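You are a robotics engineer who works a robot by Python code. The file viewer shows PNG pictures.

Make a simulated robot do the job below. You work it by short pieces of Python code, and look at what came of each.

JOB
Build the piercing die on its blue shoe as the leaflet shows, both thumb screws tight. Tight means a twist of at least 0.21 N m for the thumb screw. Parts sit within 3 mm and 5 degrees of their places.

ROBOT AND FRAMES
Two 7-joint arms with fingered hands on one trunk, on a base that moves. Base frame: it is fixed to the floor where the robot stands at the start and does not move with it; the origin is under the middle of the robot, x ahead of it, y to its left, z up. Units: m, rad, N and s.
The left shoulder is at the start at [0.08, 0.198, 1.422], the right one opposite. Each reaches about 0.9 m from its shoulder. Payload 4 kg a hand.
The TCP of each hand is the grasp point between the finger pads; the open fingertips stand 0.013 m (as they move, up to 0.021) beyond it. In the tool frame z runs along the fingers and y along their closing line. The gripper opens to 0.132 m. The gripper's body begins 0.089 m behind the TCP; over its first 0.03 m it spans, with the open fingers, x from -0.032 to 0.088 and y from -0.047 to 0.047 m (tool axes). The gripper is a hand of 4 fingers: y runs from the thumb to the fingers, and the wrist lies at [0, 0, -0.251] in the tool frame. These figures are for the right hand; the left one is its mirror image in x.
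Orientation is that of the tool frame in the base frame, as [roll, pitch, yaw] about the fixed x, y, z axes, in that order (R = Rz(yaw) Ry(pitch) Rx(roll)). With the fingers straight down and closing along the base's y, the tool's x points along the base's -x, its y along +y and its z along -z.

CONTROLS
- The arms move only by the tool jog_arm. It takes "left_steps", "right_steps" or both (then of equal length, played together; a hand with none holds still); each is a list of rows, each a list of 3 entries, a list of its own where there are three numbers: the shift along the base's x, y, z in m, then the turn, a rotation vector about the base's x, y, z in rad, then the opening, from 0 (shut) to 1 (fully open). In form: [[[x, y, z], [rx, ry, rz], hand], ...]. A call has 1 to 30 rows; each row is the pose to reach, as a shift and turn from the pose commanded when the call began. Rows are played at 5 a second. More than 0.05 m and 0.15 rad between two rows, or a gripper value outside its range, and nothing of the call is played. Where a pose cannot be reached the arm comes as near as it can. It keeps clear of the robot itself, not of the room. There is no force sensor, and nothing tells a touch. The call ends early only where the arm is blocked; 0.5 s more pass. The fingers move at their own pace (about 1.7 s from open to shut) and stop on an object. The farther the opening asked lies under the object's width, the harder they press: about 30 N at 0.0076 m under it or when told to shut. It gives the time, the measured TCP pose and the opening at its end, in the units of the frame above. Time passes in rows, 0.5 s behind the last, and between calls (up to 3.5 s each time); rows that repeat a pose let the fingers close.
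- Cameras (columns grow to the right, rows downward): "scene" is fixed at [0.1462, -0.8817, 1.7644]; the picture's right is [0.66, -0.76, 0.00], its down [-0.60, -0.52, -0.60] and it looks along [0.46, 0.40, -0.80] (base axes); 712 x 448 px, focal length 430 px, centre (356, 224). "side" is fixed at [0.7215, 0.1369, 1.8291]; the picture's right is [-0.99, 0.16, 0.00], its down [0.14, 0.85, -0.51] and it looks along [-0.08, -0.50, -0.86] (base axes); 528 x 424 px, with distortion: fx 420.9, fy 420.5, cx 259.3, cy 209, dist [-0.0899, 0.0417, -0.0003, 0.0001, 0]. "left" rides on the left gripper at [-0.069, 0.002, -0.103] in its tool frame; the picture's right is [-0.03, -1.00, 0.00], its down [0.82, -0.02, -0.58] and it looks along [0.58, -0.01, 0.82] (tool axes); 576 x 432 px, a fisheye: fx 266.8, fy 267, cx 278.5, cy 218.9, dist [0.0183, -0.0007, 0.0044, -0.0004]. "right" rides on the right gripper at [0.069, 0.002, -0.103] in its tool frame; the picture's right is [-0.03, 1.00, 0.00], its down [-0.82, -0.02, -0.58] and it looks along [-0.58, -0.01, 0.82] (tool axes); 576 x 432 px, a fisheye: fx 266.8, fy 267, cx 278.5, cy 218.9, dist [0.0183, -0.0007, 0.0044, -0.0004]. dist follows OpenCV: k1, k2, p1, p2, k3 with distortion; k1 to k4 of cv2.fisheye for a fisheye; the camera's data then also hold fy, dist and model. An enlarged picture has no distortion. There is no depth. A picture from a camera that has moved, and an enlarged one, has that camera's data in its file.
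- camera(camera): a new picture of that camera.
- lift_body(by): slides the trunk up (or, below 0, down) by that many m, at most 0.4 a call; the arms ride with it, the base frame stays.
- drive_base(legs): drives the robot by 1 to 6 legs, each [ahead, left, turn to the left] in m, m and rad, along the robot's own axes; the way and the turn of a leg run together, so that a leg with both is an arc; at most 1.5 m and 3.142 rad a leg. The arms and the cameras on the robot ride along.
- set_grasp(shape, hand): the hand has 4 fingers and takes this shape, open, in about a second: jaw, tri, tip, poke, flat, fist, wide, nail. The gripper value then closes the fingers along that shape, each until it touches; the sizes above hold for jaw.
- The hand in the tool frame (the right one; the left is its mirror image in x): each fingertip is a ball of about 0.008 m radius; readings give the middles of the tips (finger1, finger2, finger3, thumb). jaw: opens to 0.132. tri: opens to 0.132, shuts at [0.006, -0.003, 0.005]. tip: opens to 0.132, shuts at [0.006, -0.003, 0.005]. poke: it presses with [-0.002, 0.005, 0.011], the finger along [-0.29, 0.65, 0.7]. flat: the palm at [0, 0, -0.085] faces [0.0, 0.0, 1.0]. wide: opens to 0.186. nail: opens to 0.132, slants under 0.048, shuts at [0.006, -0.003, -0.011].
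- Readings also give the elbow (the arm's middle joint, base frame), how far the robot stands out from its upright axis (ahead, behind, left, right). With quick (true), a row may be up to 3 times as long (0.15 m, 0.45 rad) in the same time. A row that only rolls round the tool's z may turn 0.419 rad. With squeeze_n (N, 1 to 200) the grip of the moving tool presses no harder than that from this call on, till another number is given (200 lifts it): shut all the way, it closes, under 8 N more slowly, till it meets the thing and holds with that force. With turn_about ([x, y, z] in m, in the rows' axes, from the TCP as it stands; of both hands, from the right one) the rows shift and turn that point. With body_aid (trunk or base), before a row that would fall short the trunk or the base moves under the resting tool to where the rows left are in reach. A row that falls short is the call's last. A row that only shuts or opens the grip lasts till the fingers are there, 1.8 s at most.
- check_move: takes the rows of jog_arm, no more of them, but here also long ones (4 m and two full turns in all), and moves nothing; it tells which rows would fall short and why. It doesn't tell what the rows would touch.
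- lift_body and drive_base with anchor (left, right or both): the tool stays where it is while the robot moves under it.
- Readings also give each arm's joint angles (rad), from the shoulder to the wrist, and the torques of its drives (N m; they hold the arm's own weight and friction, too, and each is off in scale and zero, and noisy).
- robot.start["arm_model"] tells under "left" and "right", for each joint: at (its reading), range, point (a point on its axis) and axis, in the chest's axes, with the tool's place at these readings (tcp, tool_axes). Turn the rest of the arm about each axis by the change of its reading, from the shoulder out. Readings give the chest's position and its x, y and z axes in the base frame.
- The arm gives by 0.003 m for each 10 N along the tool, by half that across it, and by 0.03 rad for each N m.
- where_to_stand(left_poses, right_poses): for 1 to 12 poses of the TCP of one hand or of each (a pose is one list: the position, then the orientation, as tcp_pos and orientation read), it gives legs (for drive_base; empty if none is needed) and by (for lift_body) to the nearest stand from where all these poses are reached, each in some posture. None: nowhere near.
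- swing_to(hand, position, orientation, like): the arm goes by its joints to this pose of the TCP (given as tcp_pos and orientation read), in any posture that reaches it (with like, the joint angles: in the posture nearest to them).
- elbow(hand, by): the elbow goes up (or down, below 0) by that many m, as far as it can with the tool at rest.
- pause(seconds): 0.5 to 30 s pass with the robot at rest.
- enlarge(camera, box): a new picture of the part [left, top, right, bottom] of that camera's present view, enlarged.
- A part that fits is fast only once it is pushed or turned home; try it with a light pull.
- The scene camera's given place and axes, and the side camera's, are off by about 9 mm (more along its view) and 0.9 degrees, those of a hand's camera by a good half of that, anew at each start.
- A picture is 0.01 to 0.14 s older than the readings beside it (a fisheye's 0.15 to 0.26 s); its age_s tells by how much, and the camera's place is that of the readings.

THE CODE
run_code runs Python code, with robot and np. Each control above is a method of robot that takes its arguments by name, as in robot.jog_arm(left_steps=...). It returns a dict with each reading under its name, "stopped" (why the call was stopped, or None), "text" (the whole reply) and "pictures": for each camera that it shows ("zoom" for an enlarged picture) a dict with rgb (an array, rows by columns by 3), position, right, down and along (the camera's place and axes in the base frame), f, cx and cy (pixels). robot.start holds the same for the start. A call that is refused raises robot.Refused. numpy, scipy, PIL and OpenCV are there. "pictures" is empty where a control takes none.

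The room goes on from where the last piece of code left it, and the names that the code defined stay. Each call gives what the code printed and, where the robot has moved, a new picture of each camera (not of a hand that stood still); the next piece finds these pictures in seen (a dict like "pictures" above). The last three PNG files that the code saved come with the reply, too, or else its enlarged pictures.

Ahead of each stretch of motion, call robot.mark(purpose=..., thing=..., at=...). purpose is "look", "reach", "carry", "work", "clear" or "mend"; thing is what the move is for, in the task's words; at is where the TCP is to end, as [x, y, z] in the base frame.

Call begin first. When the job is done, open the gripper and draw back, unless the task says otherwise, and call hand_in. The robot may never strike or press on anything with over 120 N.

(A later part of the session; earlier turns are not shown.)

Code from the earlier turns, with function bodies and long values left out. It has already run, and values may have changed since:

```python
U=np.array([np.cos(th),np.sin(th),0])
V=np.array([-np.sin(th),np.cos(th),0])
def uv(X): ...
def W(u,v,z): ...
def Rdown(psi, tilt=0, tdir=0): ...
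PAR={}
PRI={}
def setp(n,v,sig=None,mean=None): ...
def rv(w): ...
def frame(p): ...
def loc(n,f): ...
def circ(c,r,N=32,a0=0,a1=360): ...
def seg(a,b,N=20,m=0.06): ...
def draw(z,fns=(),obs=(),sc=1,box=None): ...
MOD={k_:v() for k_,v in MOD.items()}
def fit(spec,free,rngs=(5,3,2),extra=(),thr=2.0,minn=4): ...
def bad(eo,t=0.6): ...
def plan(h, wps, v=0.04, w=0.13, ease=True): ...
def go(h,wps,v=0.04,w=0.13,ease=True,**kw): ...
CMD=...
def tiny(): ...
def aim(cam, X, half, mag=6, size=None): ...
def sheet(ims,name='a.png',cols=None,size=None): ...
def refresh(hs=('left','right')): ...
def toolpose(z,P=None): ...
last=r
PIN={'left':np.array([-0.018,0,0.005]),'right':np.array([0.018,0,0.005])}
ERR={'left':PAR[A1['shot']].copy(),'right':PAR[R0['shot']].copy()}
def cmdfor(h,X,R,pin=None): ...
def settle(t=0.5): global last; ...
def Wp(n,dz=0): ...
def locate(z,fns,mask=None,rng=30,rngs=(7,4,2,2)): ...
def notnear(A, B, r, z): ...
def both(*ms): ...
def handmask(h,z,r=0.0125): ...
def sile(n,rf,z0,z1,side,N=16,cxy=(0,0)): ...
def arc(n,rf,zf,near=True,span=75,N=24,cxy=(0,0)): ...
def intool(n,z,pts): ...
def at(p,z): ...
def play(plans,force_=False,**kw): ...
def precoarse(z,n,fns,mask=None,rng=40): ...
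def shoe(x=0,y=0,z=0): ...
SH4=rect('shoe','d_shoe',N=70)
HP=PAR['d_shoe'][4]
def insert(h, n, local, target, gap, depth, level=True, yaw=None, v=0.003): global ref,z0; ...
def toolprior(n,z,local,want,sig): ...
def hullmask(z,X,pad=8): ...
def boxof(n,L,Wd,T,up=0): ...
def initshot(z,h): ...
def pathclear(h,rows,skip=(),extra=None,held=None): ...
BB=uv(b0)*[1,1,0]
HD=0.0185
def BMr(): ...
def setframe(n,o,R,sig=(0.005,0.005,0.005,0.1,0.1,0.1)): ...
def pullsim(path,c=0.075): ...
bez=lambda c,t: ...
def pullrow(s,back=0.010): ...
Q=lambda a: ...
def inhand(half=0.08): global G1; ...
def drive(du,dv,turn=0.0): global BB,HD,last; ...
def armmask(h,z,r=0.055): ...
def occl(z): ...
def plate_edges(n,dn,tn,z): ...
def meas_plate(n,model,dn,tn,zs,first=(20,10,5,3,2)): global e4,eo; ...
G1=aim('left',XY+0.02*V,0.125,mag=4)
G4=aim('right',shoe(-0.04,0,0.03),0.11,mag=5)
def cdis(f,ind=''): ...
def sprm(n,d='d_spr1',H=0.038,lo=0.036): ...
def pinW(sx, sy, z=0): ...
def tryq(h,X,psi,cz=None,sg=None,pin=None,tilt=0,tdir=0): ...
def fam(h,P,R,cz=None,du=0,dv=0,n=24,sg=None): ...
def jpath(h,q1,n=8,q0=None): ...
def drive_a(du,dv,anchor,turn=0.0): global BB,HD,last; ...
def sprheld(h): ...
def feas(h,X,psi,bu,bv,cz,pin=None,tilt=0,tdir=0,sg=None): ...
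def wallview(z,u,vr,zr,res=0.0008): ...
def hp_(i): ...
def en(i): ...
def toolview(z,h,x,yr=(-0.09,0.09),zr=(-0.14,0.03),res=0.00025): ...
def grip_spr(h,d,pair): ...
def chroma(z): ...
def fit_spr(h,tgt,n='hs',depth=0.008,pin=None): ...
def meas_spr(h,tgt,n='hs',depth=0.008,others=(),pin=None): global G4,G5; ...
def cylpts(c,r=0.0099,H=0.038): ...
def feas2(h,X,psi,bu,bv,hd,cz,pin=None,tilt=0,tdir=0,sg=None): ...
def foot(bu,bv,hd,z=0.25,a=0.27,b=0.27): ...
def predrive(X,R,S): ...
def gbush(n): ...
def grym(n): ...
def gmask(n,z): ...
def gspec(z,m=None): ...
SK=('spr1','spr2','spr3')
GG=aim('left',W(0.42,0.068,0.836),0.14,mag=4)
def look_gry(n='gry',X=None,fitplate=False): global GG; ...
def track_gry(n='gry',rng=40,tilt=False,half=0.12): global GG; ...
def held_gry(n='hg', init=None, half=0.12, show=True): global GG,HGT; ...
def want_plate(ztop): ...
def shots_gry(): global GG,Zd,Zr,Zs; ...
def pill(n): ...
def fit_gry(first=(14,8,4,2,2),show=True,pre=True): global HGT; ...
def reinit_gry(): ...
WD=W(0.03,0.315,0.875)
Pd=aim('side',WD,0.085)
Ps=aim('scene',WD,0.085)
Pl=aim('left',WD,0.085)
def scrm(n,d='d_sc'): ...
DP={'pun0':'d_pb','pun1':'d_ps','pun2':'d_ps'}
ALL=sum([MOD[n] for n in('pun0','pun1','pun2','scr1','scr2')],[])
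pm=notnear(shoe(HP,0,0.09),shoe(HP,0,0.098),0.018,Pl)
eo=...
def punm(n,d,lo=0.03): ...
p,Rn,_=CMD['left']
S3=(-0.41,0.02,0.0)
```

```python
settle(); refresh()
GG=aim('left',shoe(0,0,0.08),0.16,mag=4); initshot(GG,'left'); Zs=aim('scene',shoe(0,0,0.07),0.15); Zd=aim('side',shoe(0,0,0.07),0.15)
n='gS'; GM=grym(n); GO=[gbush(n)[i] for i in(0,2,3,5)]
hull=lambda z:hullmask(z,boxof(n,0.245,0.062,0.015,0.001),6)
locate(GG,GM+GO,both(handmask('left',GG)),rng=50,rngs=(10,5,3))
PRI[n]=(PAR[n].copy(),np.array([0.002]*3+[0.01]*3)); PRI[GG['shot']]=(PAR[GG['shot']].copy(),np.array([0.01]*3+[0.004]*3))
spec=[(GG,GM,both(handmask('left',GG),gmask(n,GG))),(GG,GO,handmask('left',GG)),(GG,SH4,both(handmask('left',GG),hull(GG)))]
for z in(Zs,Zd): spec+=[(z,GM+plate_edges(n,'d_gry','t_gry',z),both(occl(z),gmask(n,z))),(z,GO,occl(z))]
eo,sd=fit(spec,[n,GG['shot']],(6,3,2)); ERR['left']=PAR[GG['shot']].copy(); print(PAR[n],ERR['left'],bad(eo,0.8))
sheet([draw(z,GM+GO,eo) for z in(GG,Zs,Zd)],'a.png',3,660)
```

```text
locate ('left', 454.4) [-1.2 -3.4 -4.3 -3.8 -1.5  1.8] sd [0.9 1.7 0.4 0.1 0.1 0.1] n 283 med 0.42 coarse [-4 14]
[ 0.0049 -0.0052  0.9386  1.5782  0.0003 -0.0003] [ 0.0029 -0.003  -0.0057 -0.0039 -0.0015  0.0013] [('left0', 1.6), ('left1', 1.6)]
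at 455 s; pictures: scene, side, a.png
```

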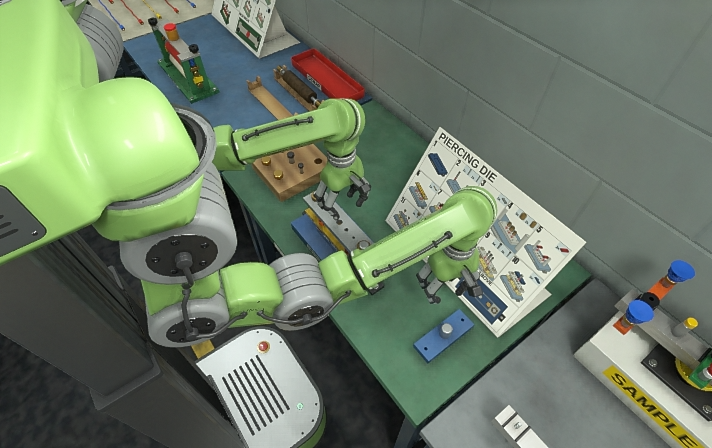

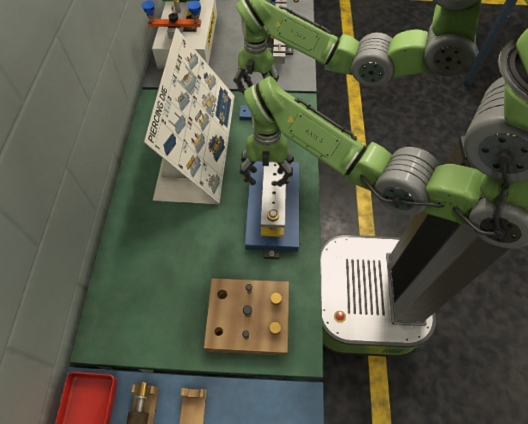

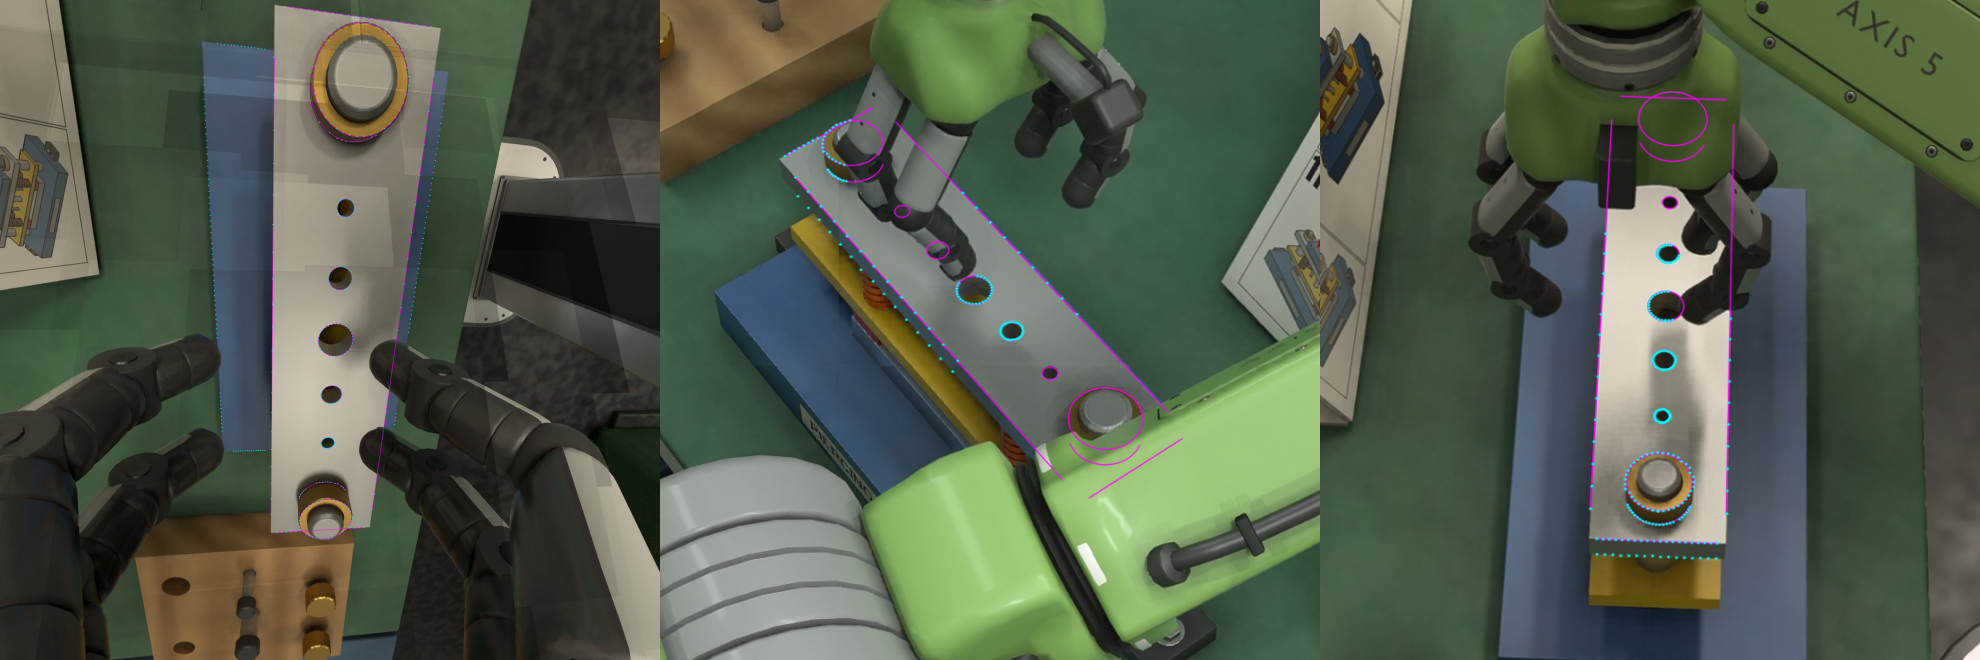

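```python
RP=Rdown(450); PD=0.003
def look_pun(n,half=0.035):
    global G1
    settle(); refresh(['left'])
    G1=aim('left',Wp(n,-0.012),half+0.01)
    e=locate(G1,MOD[n],handmask('left',G1),rng=90,rngs=(10,5,3,2)); ERR['left']=PAR[G1['shot']].copy()
    p,R=toolpose(G1); d=R.T@(Wp(n,-PD)-p)-PIN['left']; print('target - pinch (tool) mm',np.round(d*1000,1))
    sheet([draw(G1,MOD[n],e)],'a.png',1,600); return R@d
HPn=cmdfor('left',Wp('pun2',0.016),RP)
rl=plan('left',[(W(0.05,0.10,0.99),RP,0.035),(W(0.056,0.30,0.965),RP,0.03),(HPn+[0,0,0.02]-0.008*V,RP,0.03,0.03),(HPn,RP,0.03,0.015)],v=0.045)
pathclear('left',rl,skip=SK)
robot.mark(purpose='reach',thing='small punch',at=[float(x) for x in HPn])
play({'left':rl}); d=look_pun('pun2')
```

```text
{'pB': (18, 1), 'wood': (40, 12), 'pun': (11, 12)} rows 13
left t 458.0 cmd [0.0565 0.3905 0.9129] psi 90.0 read-cmd mm [-2.2 -1.   1.8] rot [ 0.001  0.001 -0.006] open 0.03 chest z 1.4058
   q [0.464, -0.218, 1.094, 0.829, 0.721, -2.105, 0.255] tau [2.55, 7.31, 11.9, 6.2, -0.28, 0.14, -0.01]
locate ('left', 458.0) [ 4.1 -2.7 -5.7 -3.4  0.3 -0.7] sd [2.8 1.1 3.  0.1 0.1 0.3] n 71 med 0.51 coarse [  1 -12]
target - pinch (tool) mm [-1.9 -0.1 17. ]
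at 458 s; pictures: scene, left, side, a.png
```

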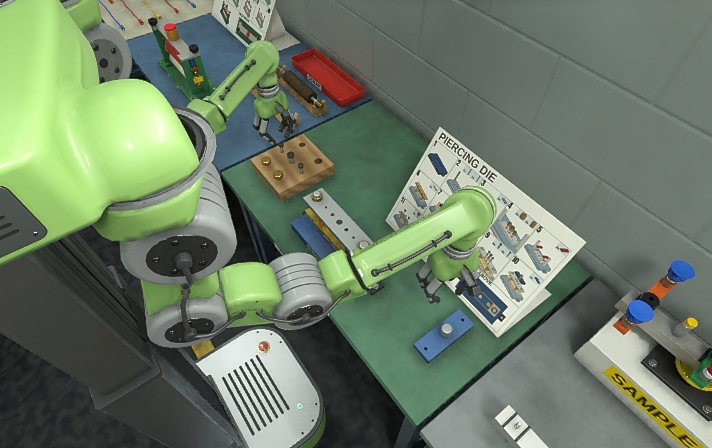

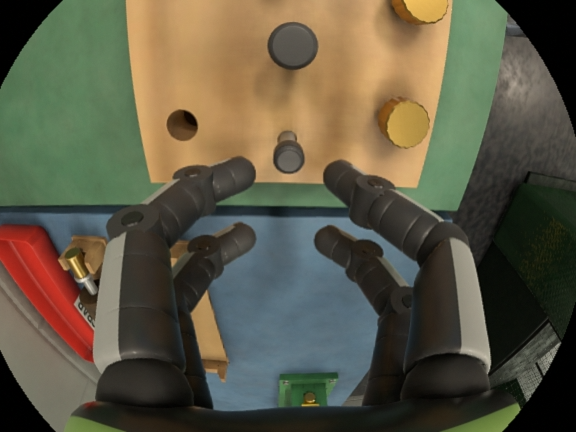

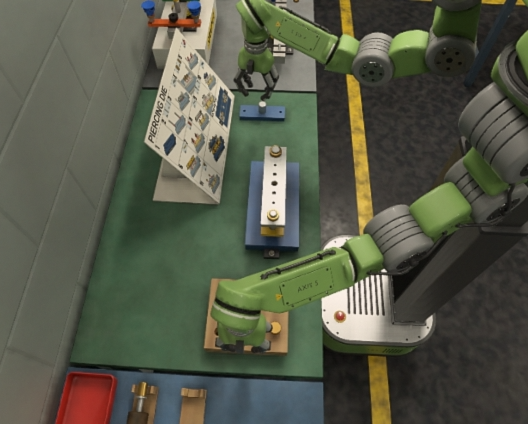

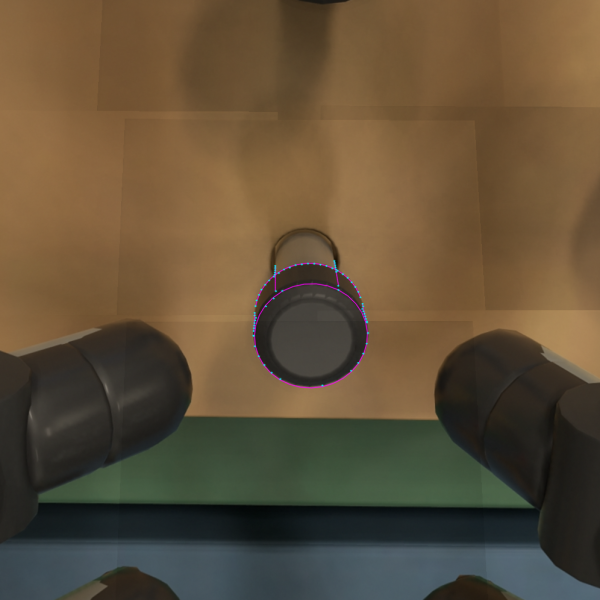

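```python
setp('d_ch',[0.0018,0.0019],[0.0006,0.0005])
def punm(n,d,lo=0.03):
    return [loc(n,lambda P:circ([0,0,P['d_ch'][0]],P[d][0]-P['d_ch'][1],32)),arc(n,lambda P:P[d][0],0.0,False,70),arc(n,lambda P:P[d][0],lambda P:-P[d][2]),
            sile(n,lambda P:P[d][3],-0.024,-lo,1,8),sile(n,lambda P:P[d][3],-0.024,-lo,-1,8)]
for n in DP: MOD[n]=punm(n,DP[n],0.031)
GW=aim('left',W(0.035,0.335,0.875),0.085); s=GW['shot']; PRI[s]=(PAR[s].copy(),np.array([0.004]*3+[0.002]*3))
mw=handmask('left',GW)
ALL=sum([MOD[n][:3] for n in DP],[])+MOD['scr1'][:2]+MOD['scr2'][:2]
eo,sd=fit([(GW,ALL,mw),(Pd,ALL),(Pl,ALL,pm)],[s,'pun0','pun1','pun2','scr1','scr2','d_ps','d_pb','d_sc','d_ch'],(8,5,3,2))
for n in(s,'pun0','pun1','pun2','scr1','scr2','d_ps','d_pb','d_sc','d_ch'): print(n,PAR[n])
ERR['left']=PAR[s].copy()
sheet([draw(GW,ALL,eo)],'a.png',1,1200)
```

```text
('left', 458.0) [ 0.006  -0.0049 -0.0059 -0.0039 -0.0004  0.0017]
pun0 [0.0532 0.3154 0.8935 0.    ]
pun1 [ 0.0535  0.2604  0.8934 -0.    ]
pun2 [ 0.0526  0.3702  0.8935 -0.    ]
scr1 [-0.0117  0.2799  0.8826  0.    ]
scr2 [-0.0121  0.35    0.8827 -0.    ]
d_ps [0.0077 0.0059 0.0087 0.0048]
d_pb [0.011  0.0089 0.0085 0.0078]
d_sc [0.0135 0.0128 0.0135 0.007  0.022 ]
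d_ch [0.0012 0.0022]
at 458 s; pictures: a.png
```

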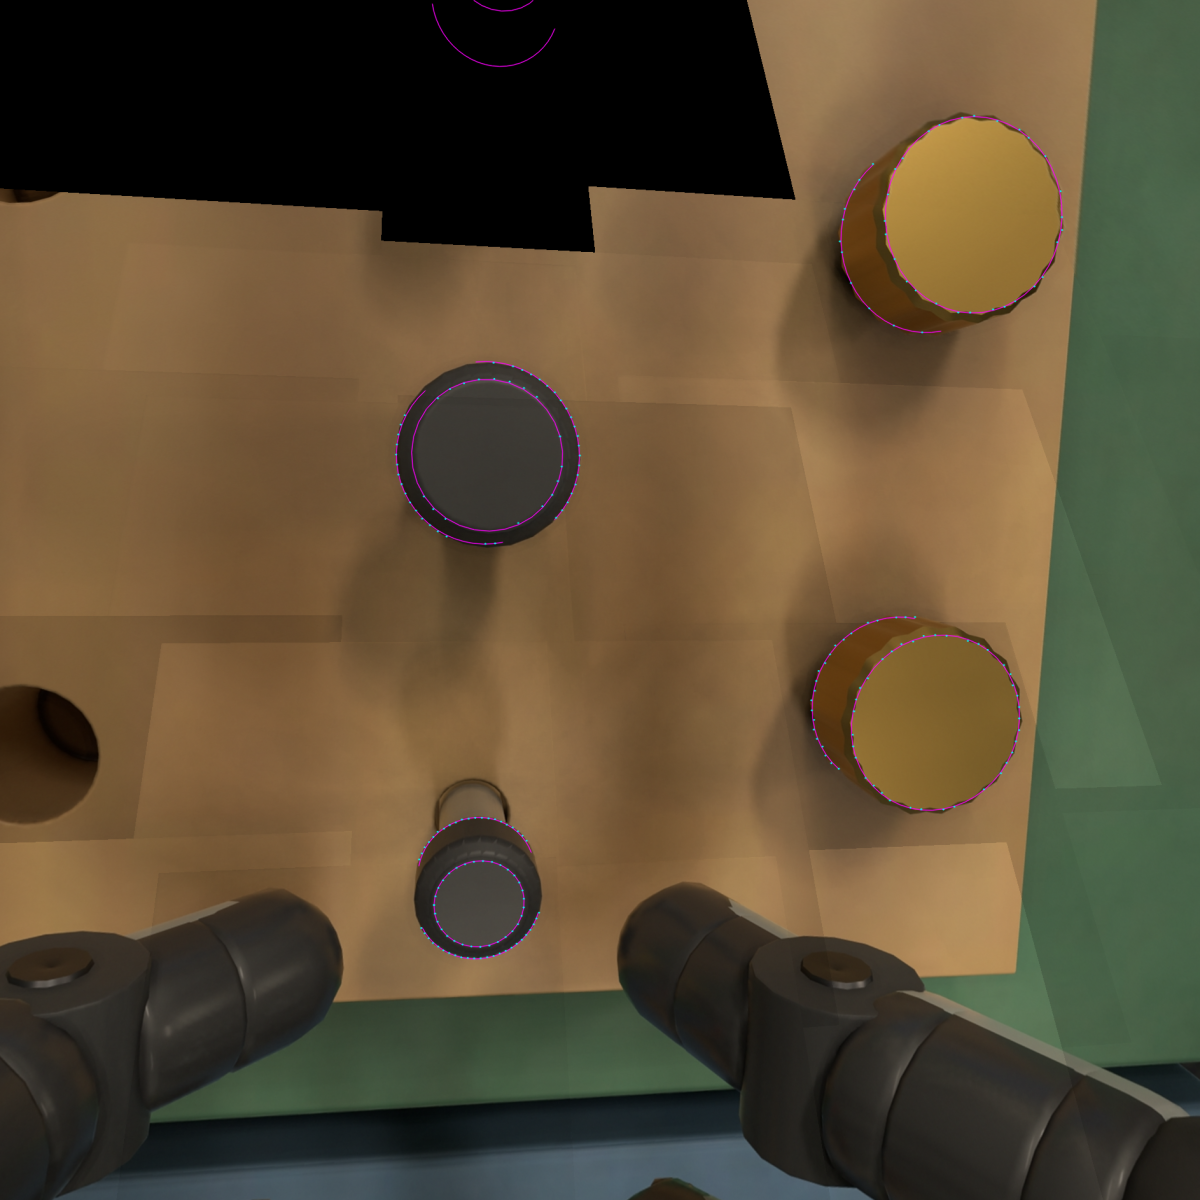

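```python
PD=0.0035
def look_pun(n,show=True):
    global G1
    settle(); refresh(['left'])
    G1=aim('left',Wp(n,-0.012)-0.02*U-0.015*V,0.07)
    M=sum([MOD[k][:3] for k in INBLOCK if k[0]=='p'],[])+sum([MOD[k][:2] for k in INBLOCK if k[0]=='s'],[])
    e=locate(G1,M,handmask('left',G1),rng=70,rngs=(10,5,3,2)); ERR['left']=PAR[G1['shot']].copy()
    p,R=toolpose(G1); d=R.T@(Wp(n,-PD)-p)-PIN['left']; print('target - pinch (tool) mm',np.round(d*1000,1))
    sheet([draw(G1,M,e)],'a.png',1,700) if show else tiny()
    return R@d
INBLOCK=['pun0','pun1','pun2','scr1','scr2']
PG=cmdfor('left',Wp('pun2',-PD),RP)
robot.mark(purpose='reach',thing='small punch',at=[float(x) for x in PG])
go('left',[(PG,RP,0.03)],v=0.008); d=look_pun('pun2')
```

```text
left t 459.7 cmd [0.0564 0.3895 0.8935] psi 90.0 read-cmd mm [-3.7 -1.9  1.3] rot [ 0.001  0.001 -0.006] open 0.03 chest z 1.4058
   q [0.461, -0.206, 1.042, 0.826, 0.684, -2.039, 0.22] tau [2.23, 7.5, 12.46, 6.34, -0.26, 0.11, -0.01]
locate ('left', 459.7) [ 8.3 -5.2 -7.9 -4.3 -1.2  1.9] sd [0.7 0.7 0.3 0.  0.  0.1] n 191 med 0.72 coarse [-5  9]
target - pinch (tool) mm [0.8 0.2 0.2]
at 460 s; pictures: scene, left, side, a.png
```

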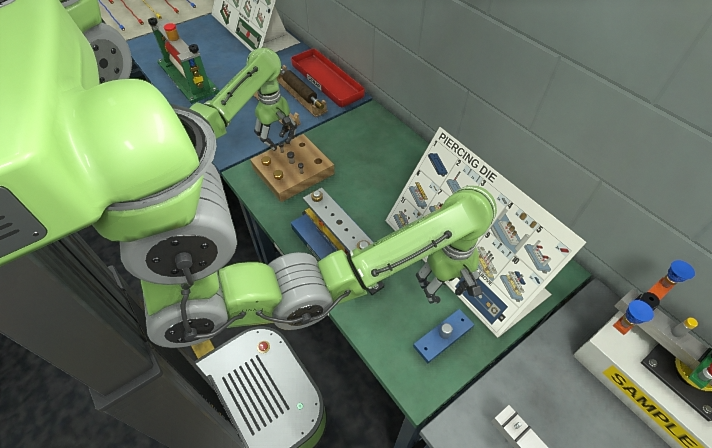

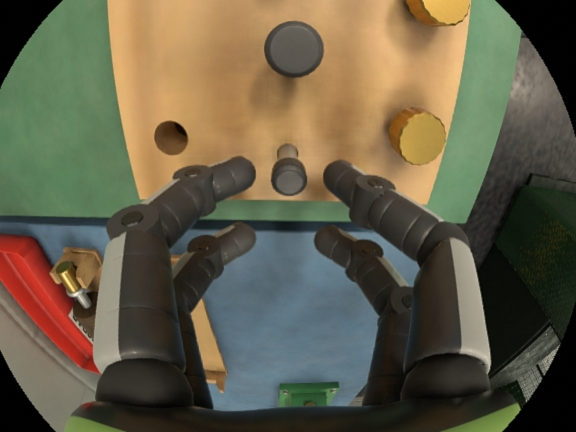

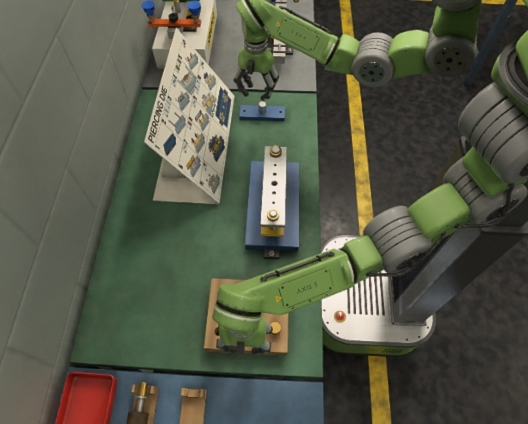

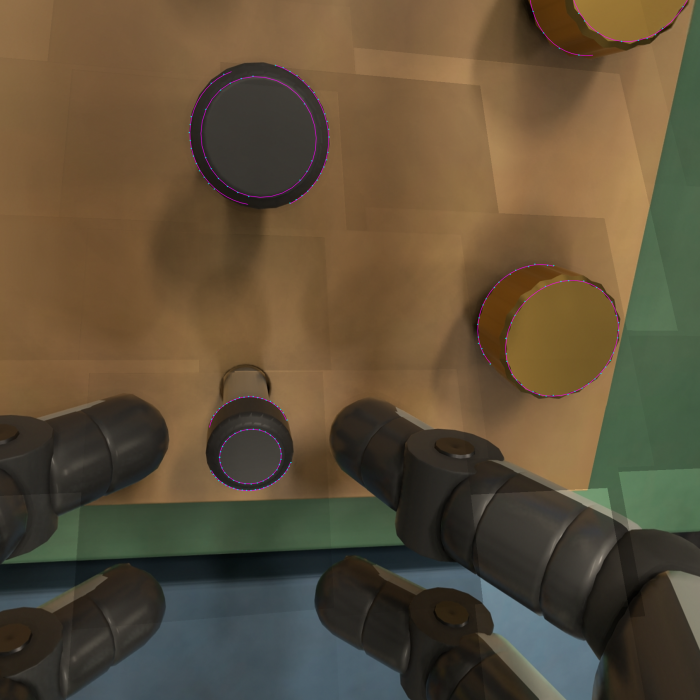

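```python
def grip_pun(d,wmin,wmax):
    P=CMD['left'][0]+d*[1,1,0]; R=CMD['left'][1]; g=CMD['left'][2]
    play({'left':[(P,R,g-0.004),(P,R,0.0),(P,R,0.0)]},squeeze_n=15)
    f=np.array(last['left_fingertips']); w=np.ptp(f[f[:,0]<0,1]); print('pair width',round(w,4),f.tolist())
    if not wmin<w<wmax: raise RuntimeError('check grip')
grip_pun(d,0.022,0.034)
def holeW(k,z=0):
    o,R=frame(PAR['gS']); return o+R@np.array([k*0.0291,0,z])
p=CMD['left'][0]
robot.mark(purpose='carry',thing='small punch',at=[float(x) for x in holeW(-1,0.075)])
go('left',[(p+[0,0,0.015],None,None,0.007),(p+[0,0,0.05],None,None,0.012),(p+[0,0,0.085]-0.01*V,None,None,0.025)])
settle(); refresh(['left'])
c=CMD['left'][0]+ERR['left'][3:]+RP@PIN['left']+[0,0,PD]
setp('hpn',list(uv(c))+[0,0,0],[0.004]*3+[1e-4,0.1,0.1])
G5=aim('left',c-[0,0,0.025],0.035); initshot(G5,'left'); Zs=aim('scene',c-[0,0,0.03],0.05)
ax=[seg(c,c-[0,0,0.07],8,0)]+[c+circ([0,0,-z],0.005) for z in(0.05,0.06,0.07)]
sheet([draw(G5,punm('hpn','d_ps')),G5,draw(Zs,punm('hpn','d_ps')+ax)],'a.png',3,660)
```

```text
left t 461.9 cmd [0.0567 0.3902 0.8935] psi 90.0 read-cmd mm [-2.1 -2.   1.9] rot [ 0.001  0.001 -0.006] open 0.0086 chest z 1.4058
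   q [0.463, -0.202, 1.038, 0.822, 0.682, -2.037, 0.216] tau [2.39, 7.65, 12.3, 6.32, -0.22, 0.11, -0.01]
pair width 0.0304 [[-0.0184, 0.0163, 0.0046], [0.0181, 0.0056, 0.0046], [0.0174, -0.0061, 0.0047], [-0.0177, -0.0141, 0.0052]]
left t 463.9 cmd [0.0567 0.3802 0.9785] psi 90.0 read-cmd mm [-1.8 -0.7  2.2] rot [ 0.002  0.001 -0.006] open 0.0093 chest z 1.4053
   q [0.443, -0.286, 1.293, 0.834, 0.859, -2.327, 0.415] tau [2.18, 7.95, 12.73, 5.73, -0.11, 0.04, 0.03]
at 464 s; pictures: scene, left, side, a.png
```

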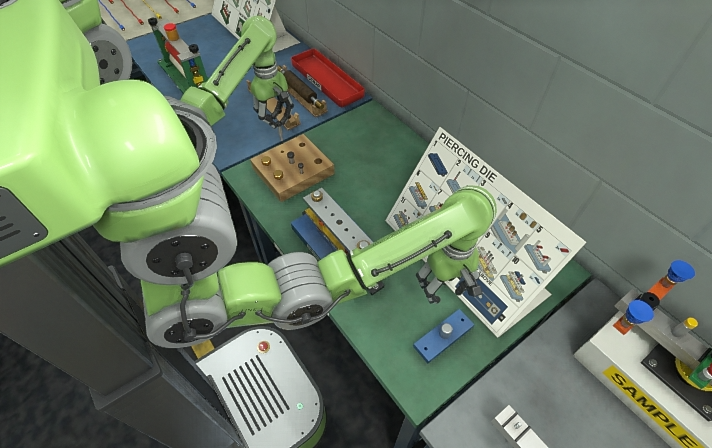

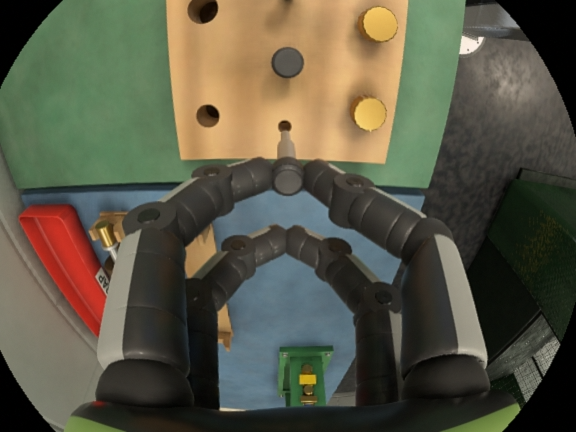

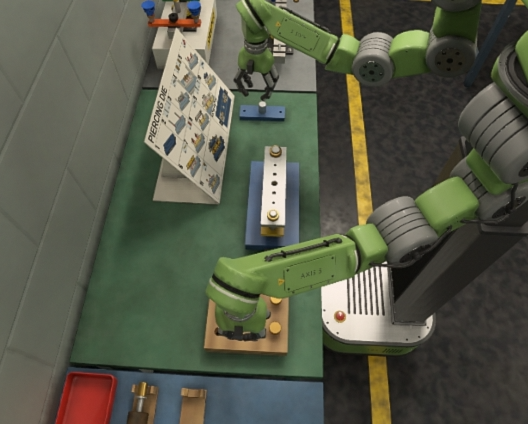

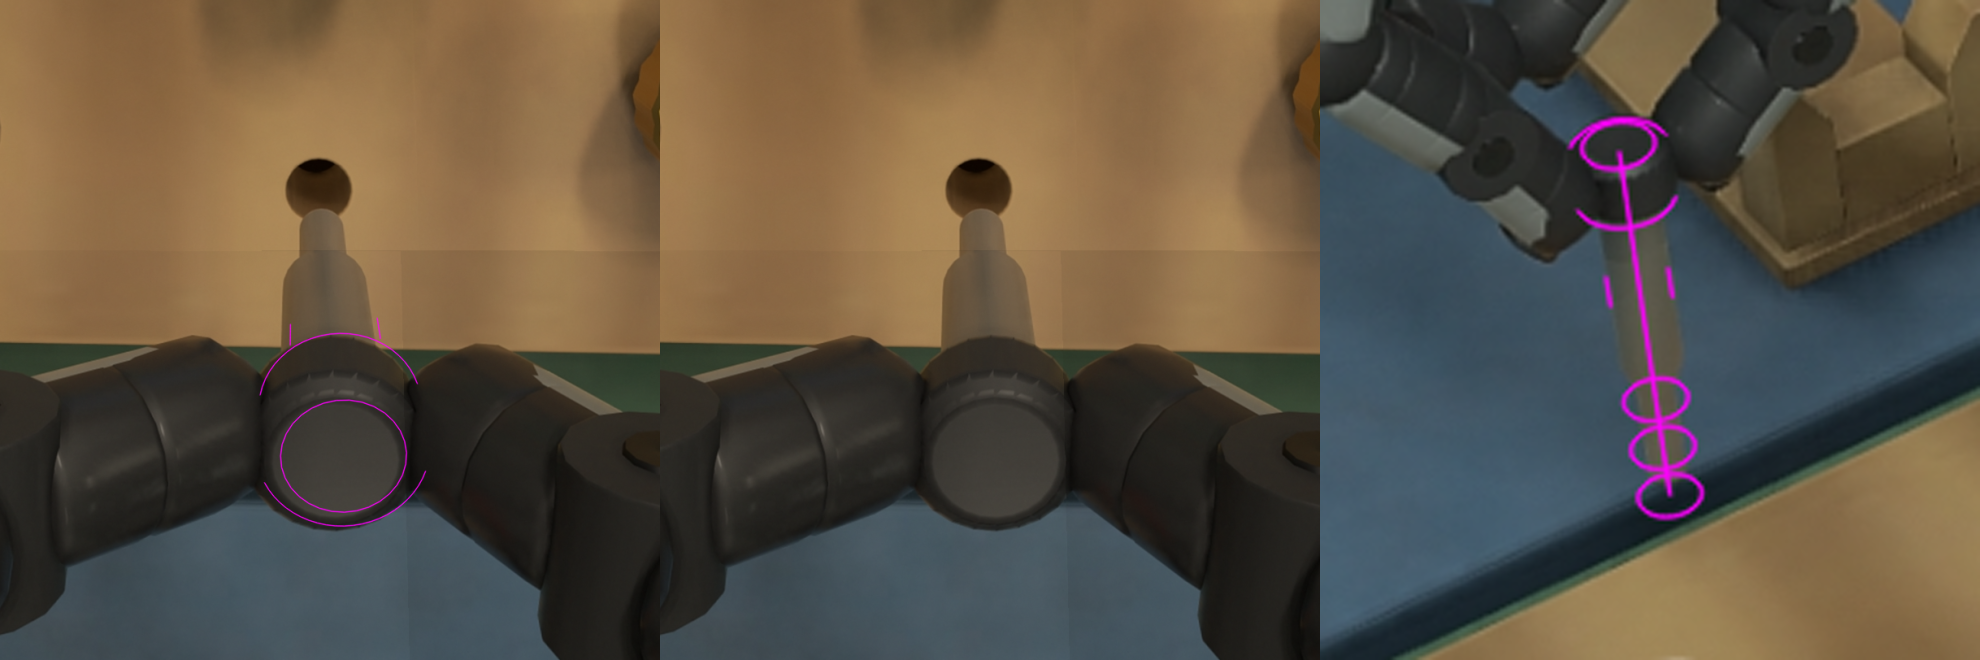

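```python
setp('l_p',[0.0645,0.043],[0.003,0.002]); setp('r_ps',[0.003],[0.0004]); setp('r_pb',[0.006],[0.0004])
def punh(n,d):
    r='r'+d[1:]
    return [loc(n,lambda P:circ([0,0,P['d_ch'][0]],P[d][0]-P['d_ch'][1],32)),arc(n,lambda P:P[d][0],0.0,False,45),arc(n,lambda P:P[d][0],lambda P:-P[d][2],True,45),
            sile(n,lambda P:P[d][3],-0.026,-0.041,1,12),sile(n,lambda P:P[d][3],-0.026,-0.041,-1,12),
            sile(n,lambda P:P[r][0],-0.054,-0.062,1,8),sile(n,lambda P:P[r][0],-0.054,-0.062,-1,8),arc(n,lambda P:P[r][0],lambda P:-P['l_p'][0],True,70,16)]
M=punh('hpn','d_ps'); precoarse(G5,'hpn',M[:3],rng=30)
tp=toolprior('hpn',G5,(0,0,0),PIN['left']-[0,0,PD],[0.002,0.002,0.0015]); PRI[G5['shot']]=(PAR[G5['shot']].copy(),np.array([0.003]*3+[0.002]*3))
eo,sd=fit([(G5,M),(Zs,M)],['hpn','l_p','r_ps',G5['shot']],(14,8,4,3,2),extra=[tp],thr=1.0)
print(PAR['hpn'],PAR['l_p'],PAR['r_ps'],sd['l_p'],np.round(intool('hpn',G5,[(0,0,0),(0,0,-PAR['l_p'][0])])*1000,1),bad(eo))
sheet([draw(G5,M,eo),draw(Zs,M,eo),Zs],'a.png',3,660)
```

```text
[ 0.053   0.3598  0.9802 -0.      0.0039  0.0005] [0.0659 0.043 ] [0.003] [0.0004 0.002 ] [[-18.1   0.9   0.4]
 [-18.3   0.7  66.3]] [('left3', 2.3), ('left4', 1.4), ('scene0', 1.0)]
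at 464 s; pictures: a.png
```

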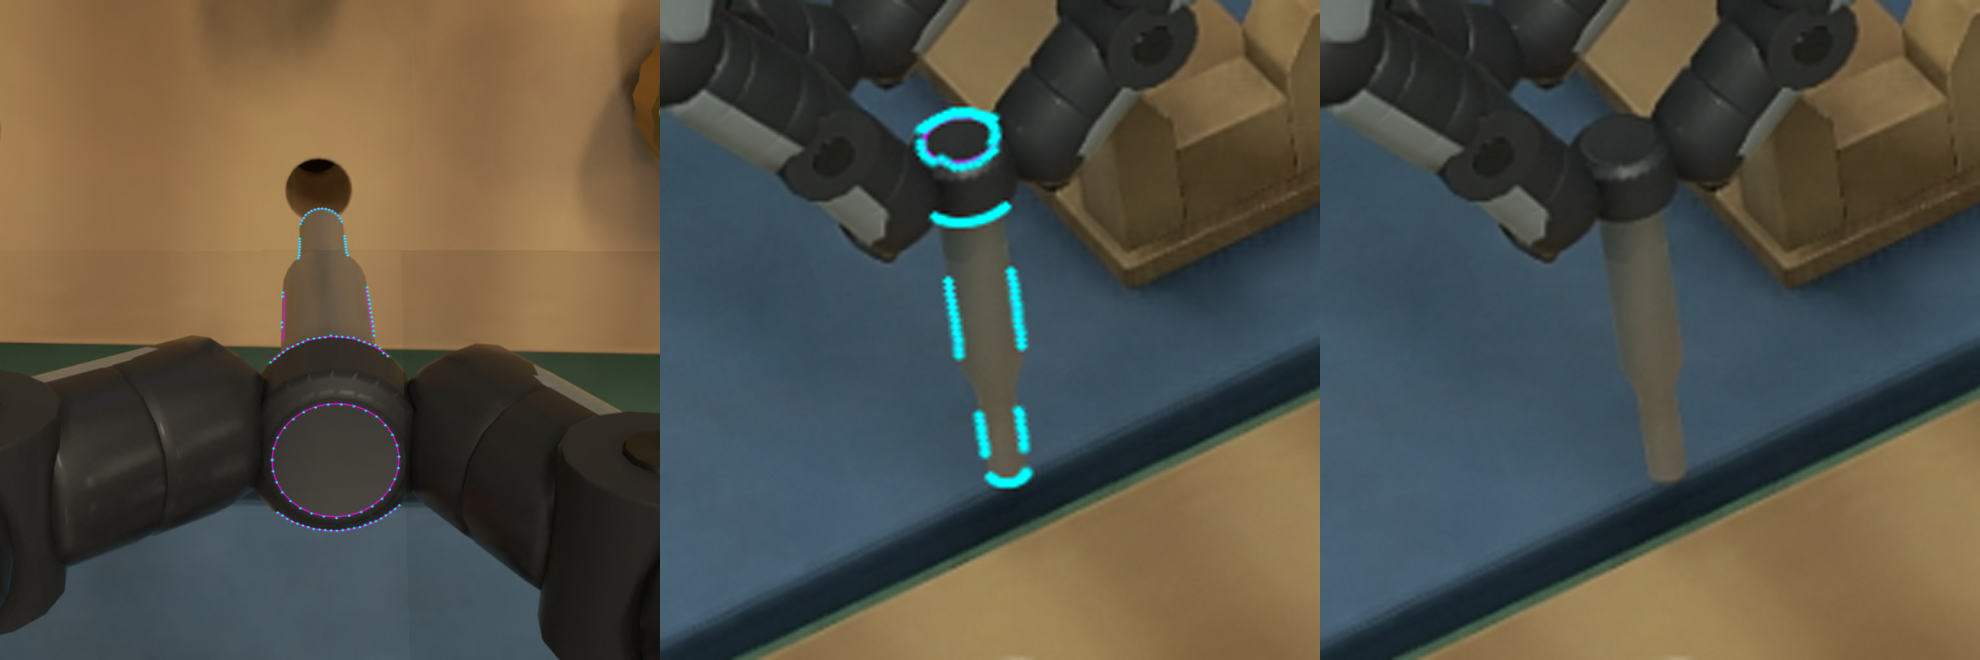

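```python
LP=PAR['l_p'][0]
def held_in_tool(n,z):
    p,R=toolpose(z); o,Rn=frame(PAR[n]); return R.T@(o-p),R.T@Rn
HPT=held_in_tool('hpn',G5)
def carry_pun(k,tip_in_tool,name):
    T=holeW(k,0.006); R=rv(-ERR['left'][:3]*[1,1,0])@RP
    P=T-rv(ERR['left'][:3])@R@tip_in_tool-np.array([-0.003,-0.001,0.001]); p=CMD['left'][0]
    rl=plan('left',[(at(p,max(p[2],0.985)),None,None,0.02),(W(0.056,min(0.25,uv(p)[1]-0.03),1.012),R,None),(W(0.045,0.10,1.026),R,None),(P+[0,0,0.014]+0.008*U+0.008*V,R,None,0.025),(P,R,None,0.01)],v=0.038)
    pathclear('left',rl,skip=SK+('pun',),held=np.array([[-0.018,0,z,0.006] for z in np.arange(0,0.063,0.006)]))
    robot.mark(purpose='carry',thing=name,at=[float(x) for x in P]); play({'left':rl})
def meas_pun(d,k,others=(),n='hpn',low=False):
    global G4,G5,Zs,Zd,HPT
    settle(); refresh(['left'])
    G4=aim('left',shoe(0,0,0.085),0.14,mag=4); initshot(G4,'left')
    p,R=toolpose(G4); top=p+R@HPT[0]
    m=both(handmask('left',G4),notnear(top,top-[0,0,0.066],0.013,G4),*[notnear(holeW(j),holeW(j,0.008),0.014,G4) for j in others])
    e=locate(G4,GM+GO,both(m,lambda q,X:np.ones(len(X),bool)),rng=40,rngs=(8,4,2,2)); ERR['left']=PAR[G4['shot']].copy()
    p,R=toolpose(G4); setframe(n,p+R@HPT[0],R@HPT[1],[0.004]*3+[1e-4,0.1,0.1]); top=frame(PAR[n])[0]
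    G5=aim('left',top-[0,0,0.03],0.035); Zs=aim('scene',top-[0,0,0.04],0.055); Zd=aim('side',top-[0,0,0.04],0.055)
    M=punh(n,d); precoarse(G5,n,M[:3],rng=25); tp=toolprior(n,G5,(0,0,0),HPT[0],[0.002,0.002,0.001])
    up=lambda q,X:X[:,2]>PAR['gS'][2]+0.001
    eo,sd=fit([(G5,M,up),(Zs,M[2:],both(occl(Zs),up)),(Zd,M[2:],both(occl(Zd),up))],[n],(10,6,4,3,2),extra=[tp],thr=1.0)
    HPT=held_in_tool(n,G5); o,Rn=frame(PAR[n])
    print('head in tool',np.round(HPT[0]*1000,1),'tilt',PAR[n][4:],'sd',np.round(sd[n]*1000,2),bad(eo,1.0))
    print('tip - hole mm',np.round((uv(o+Rn@[0,0,-LP])-uv(holeW(k)))*1000,2),'head underside - hole',np.round((uv(o+Rn@[0,0,-0.0086])-uv(holeW(k)))*1000,2))
    sheet([draw(z,M+GM[4:],eo) for z in(G5,Zs,Zd)],'a.png',3,660)
carry_pun(-1,HPT[0]+HPT[1]@[0,0,-LP],'small punch'); INBLOCK.remove('pun2')
meas_pun('d_ps',-1)
```

```text
{'pB': (23, 8)} rows 16
left t 468.1 cmd [ 0.0073 -0.0143  1.0099] psi 90.0 read-cmd mm [-1.2 -1.3  1. ] rot [ 0.002 -0.005 -0.006] open 0.0092 chest z 1.405
   q [-0.572, -0.49, 1.648, 0.663, 0.838, -2.288, 1.405] tau [2.92, 6.15, 13.15, 6.42, -0.24, 0.2, -0.04]
locate ('left', 468.1) [ 4.1 -5.5 -5.4 -3.9 -0.6  1.3] sd [0.9 2.  0.5 0.1 0.1 0.1] n 158 med 0.41 coarse [2 1]
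head in tool [-18.    0.9   0.4] tilt [-0.0098 -0.0005] sd [0.03 0.05 0.09 0.1  0.74 0.55] [('left2', 1.2), ('left3', 1.9), ('left4', 1.8), ('scene0', 1.0), ('scene5', 1.1)]
tip - hole mm [-0.65 -0.11  6.4 ] head underside - hole [-0.68  0.45 63.71]
at 469 s; pictures: scene, left, side, a.png
```

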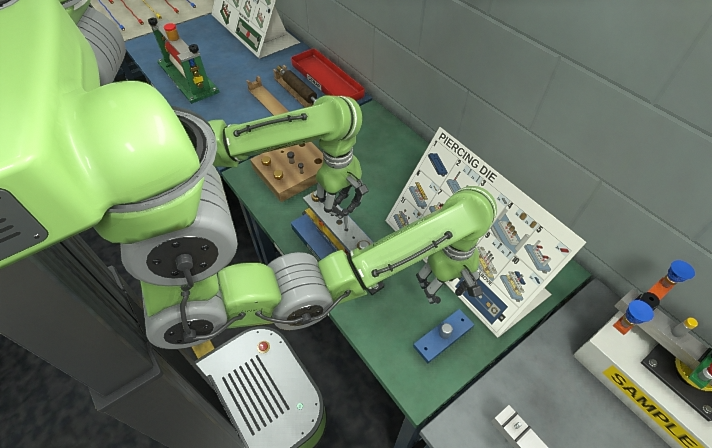

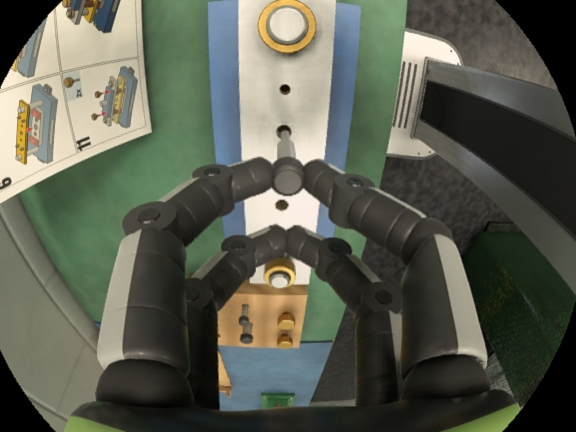

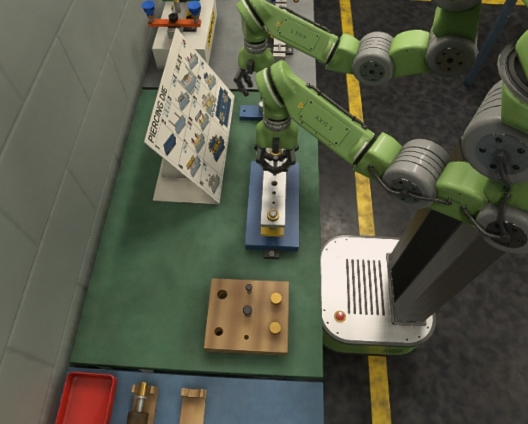

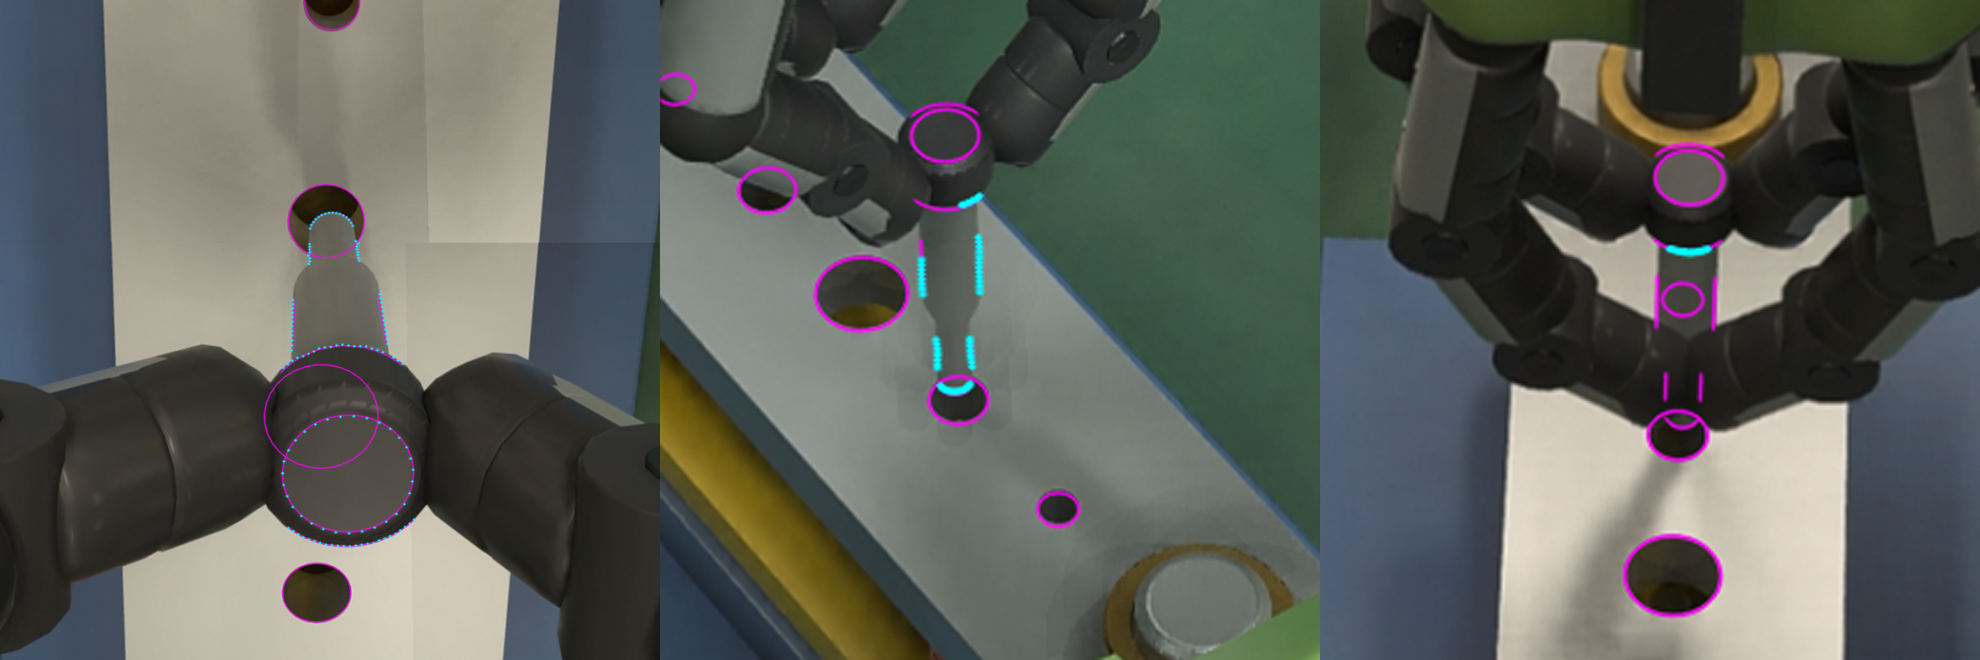

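```python
robot.mark(purpose='carry',thing='small punch',at=[float(x) for x in CMD['left'][0]-[0,0,0.059]])
insert('left','hpn',(0,0,-LP),holeW(-1),0.004,0.0525,v=0.005)
meas_pun('d_ps',-1)
```

```text
left t 471.7 cmd [ 0.008  -0.0148  0.9511] psi 90.0 read-cmd mm [-0.4 -2.   1.9] rot [-0.002  0.004 -0.007] open 0.0092 chest z 1.4013
   q [-0.572, -0.435, 1.45, 0.714, 0.754, -2.154, 1.321] tau [2.64, 6.5, 12.89, 6.39, -0.23, 0.33, -0.02]
fk moved [  0.7  -1.  -56.5] cmd dz -58.7 F [-1.9  0.6  1.6]
locate ('left', 471.7) [ 0.9  0.4 -5.9 -3.6 -0.9  2.2] sd [0.6 1.5 0.2 0.  0.  0.1] n 178 med 0.37 coarse [1 1]
head in tool [-18.    0.8   0.4] tilt [ 0.0053 -0.0001] sd [0.02 0.05 0.1  0.1  5.02 7.05] []
tip - hole mm [  0.27   0.11 -51.57] head underside - hole [ 0.26 -0.2   5.74]
at 472 s; pictures: scene, left, side, a.png
```

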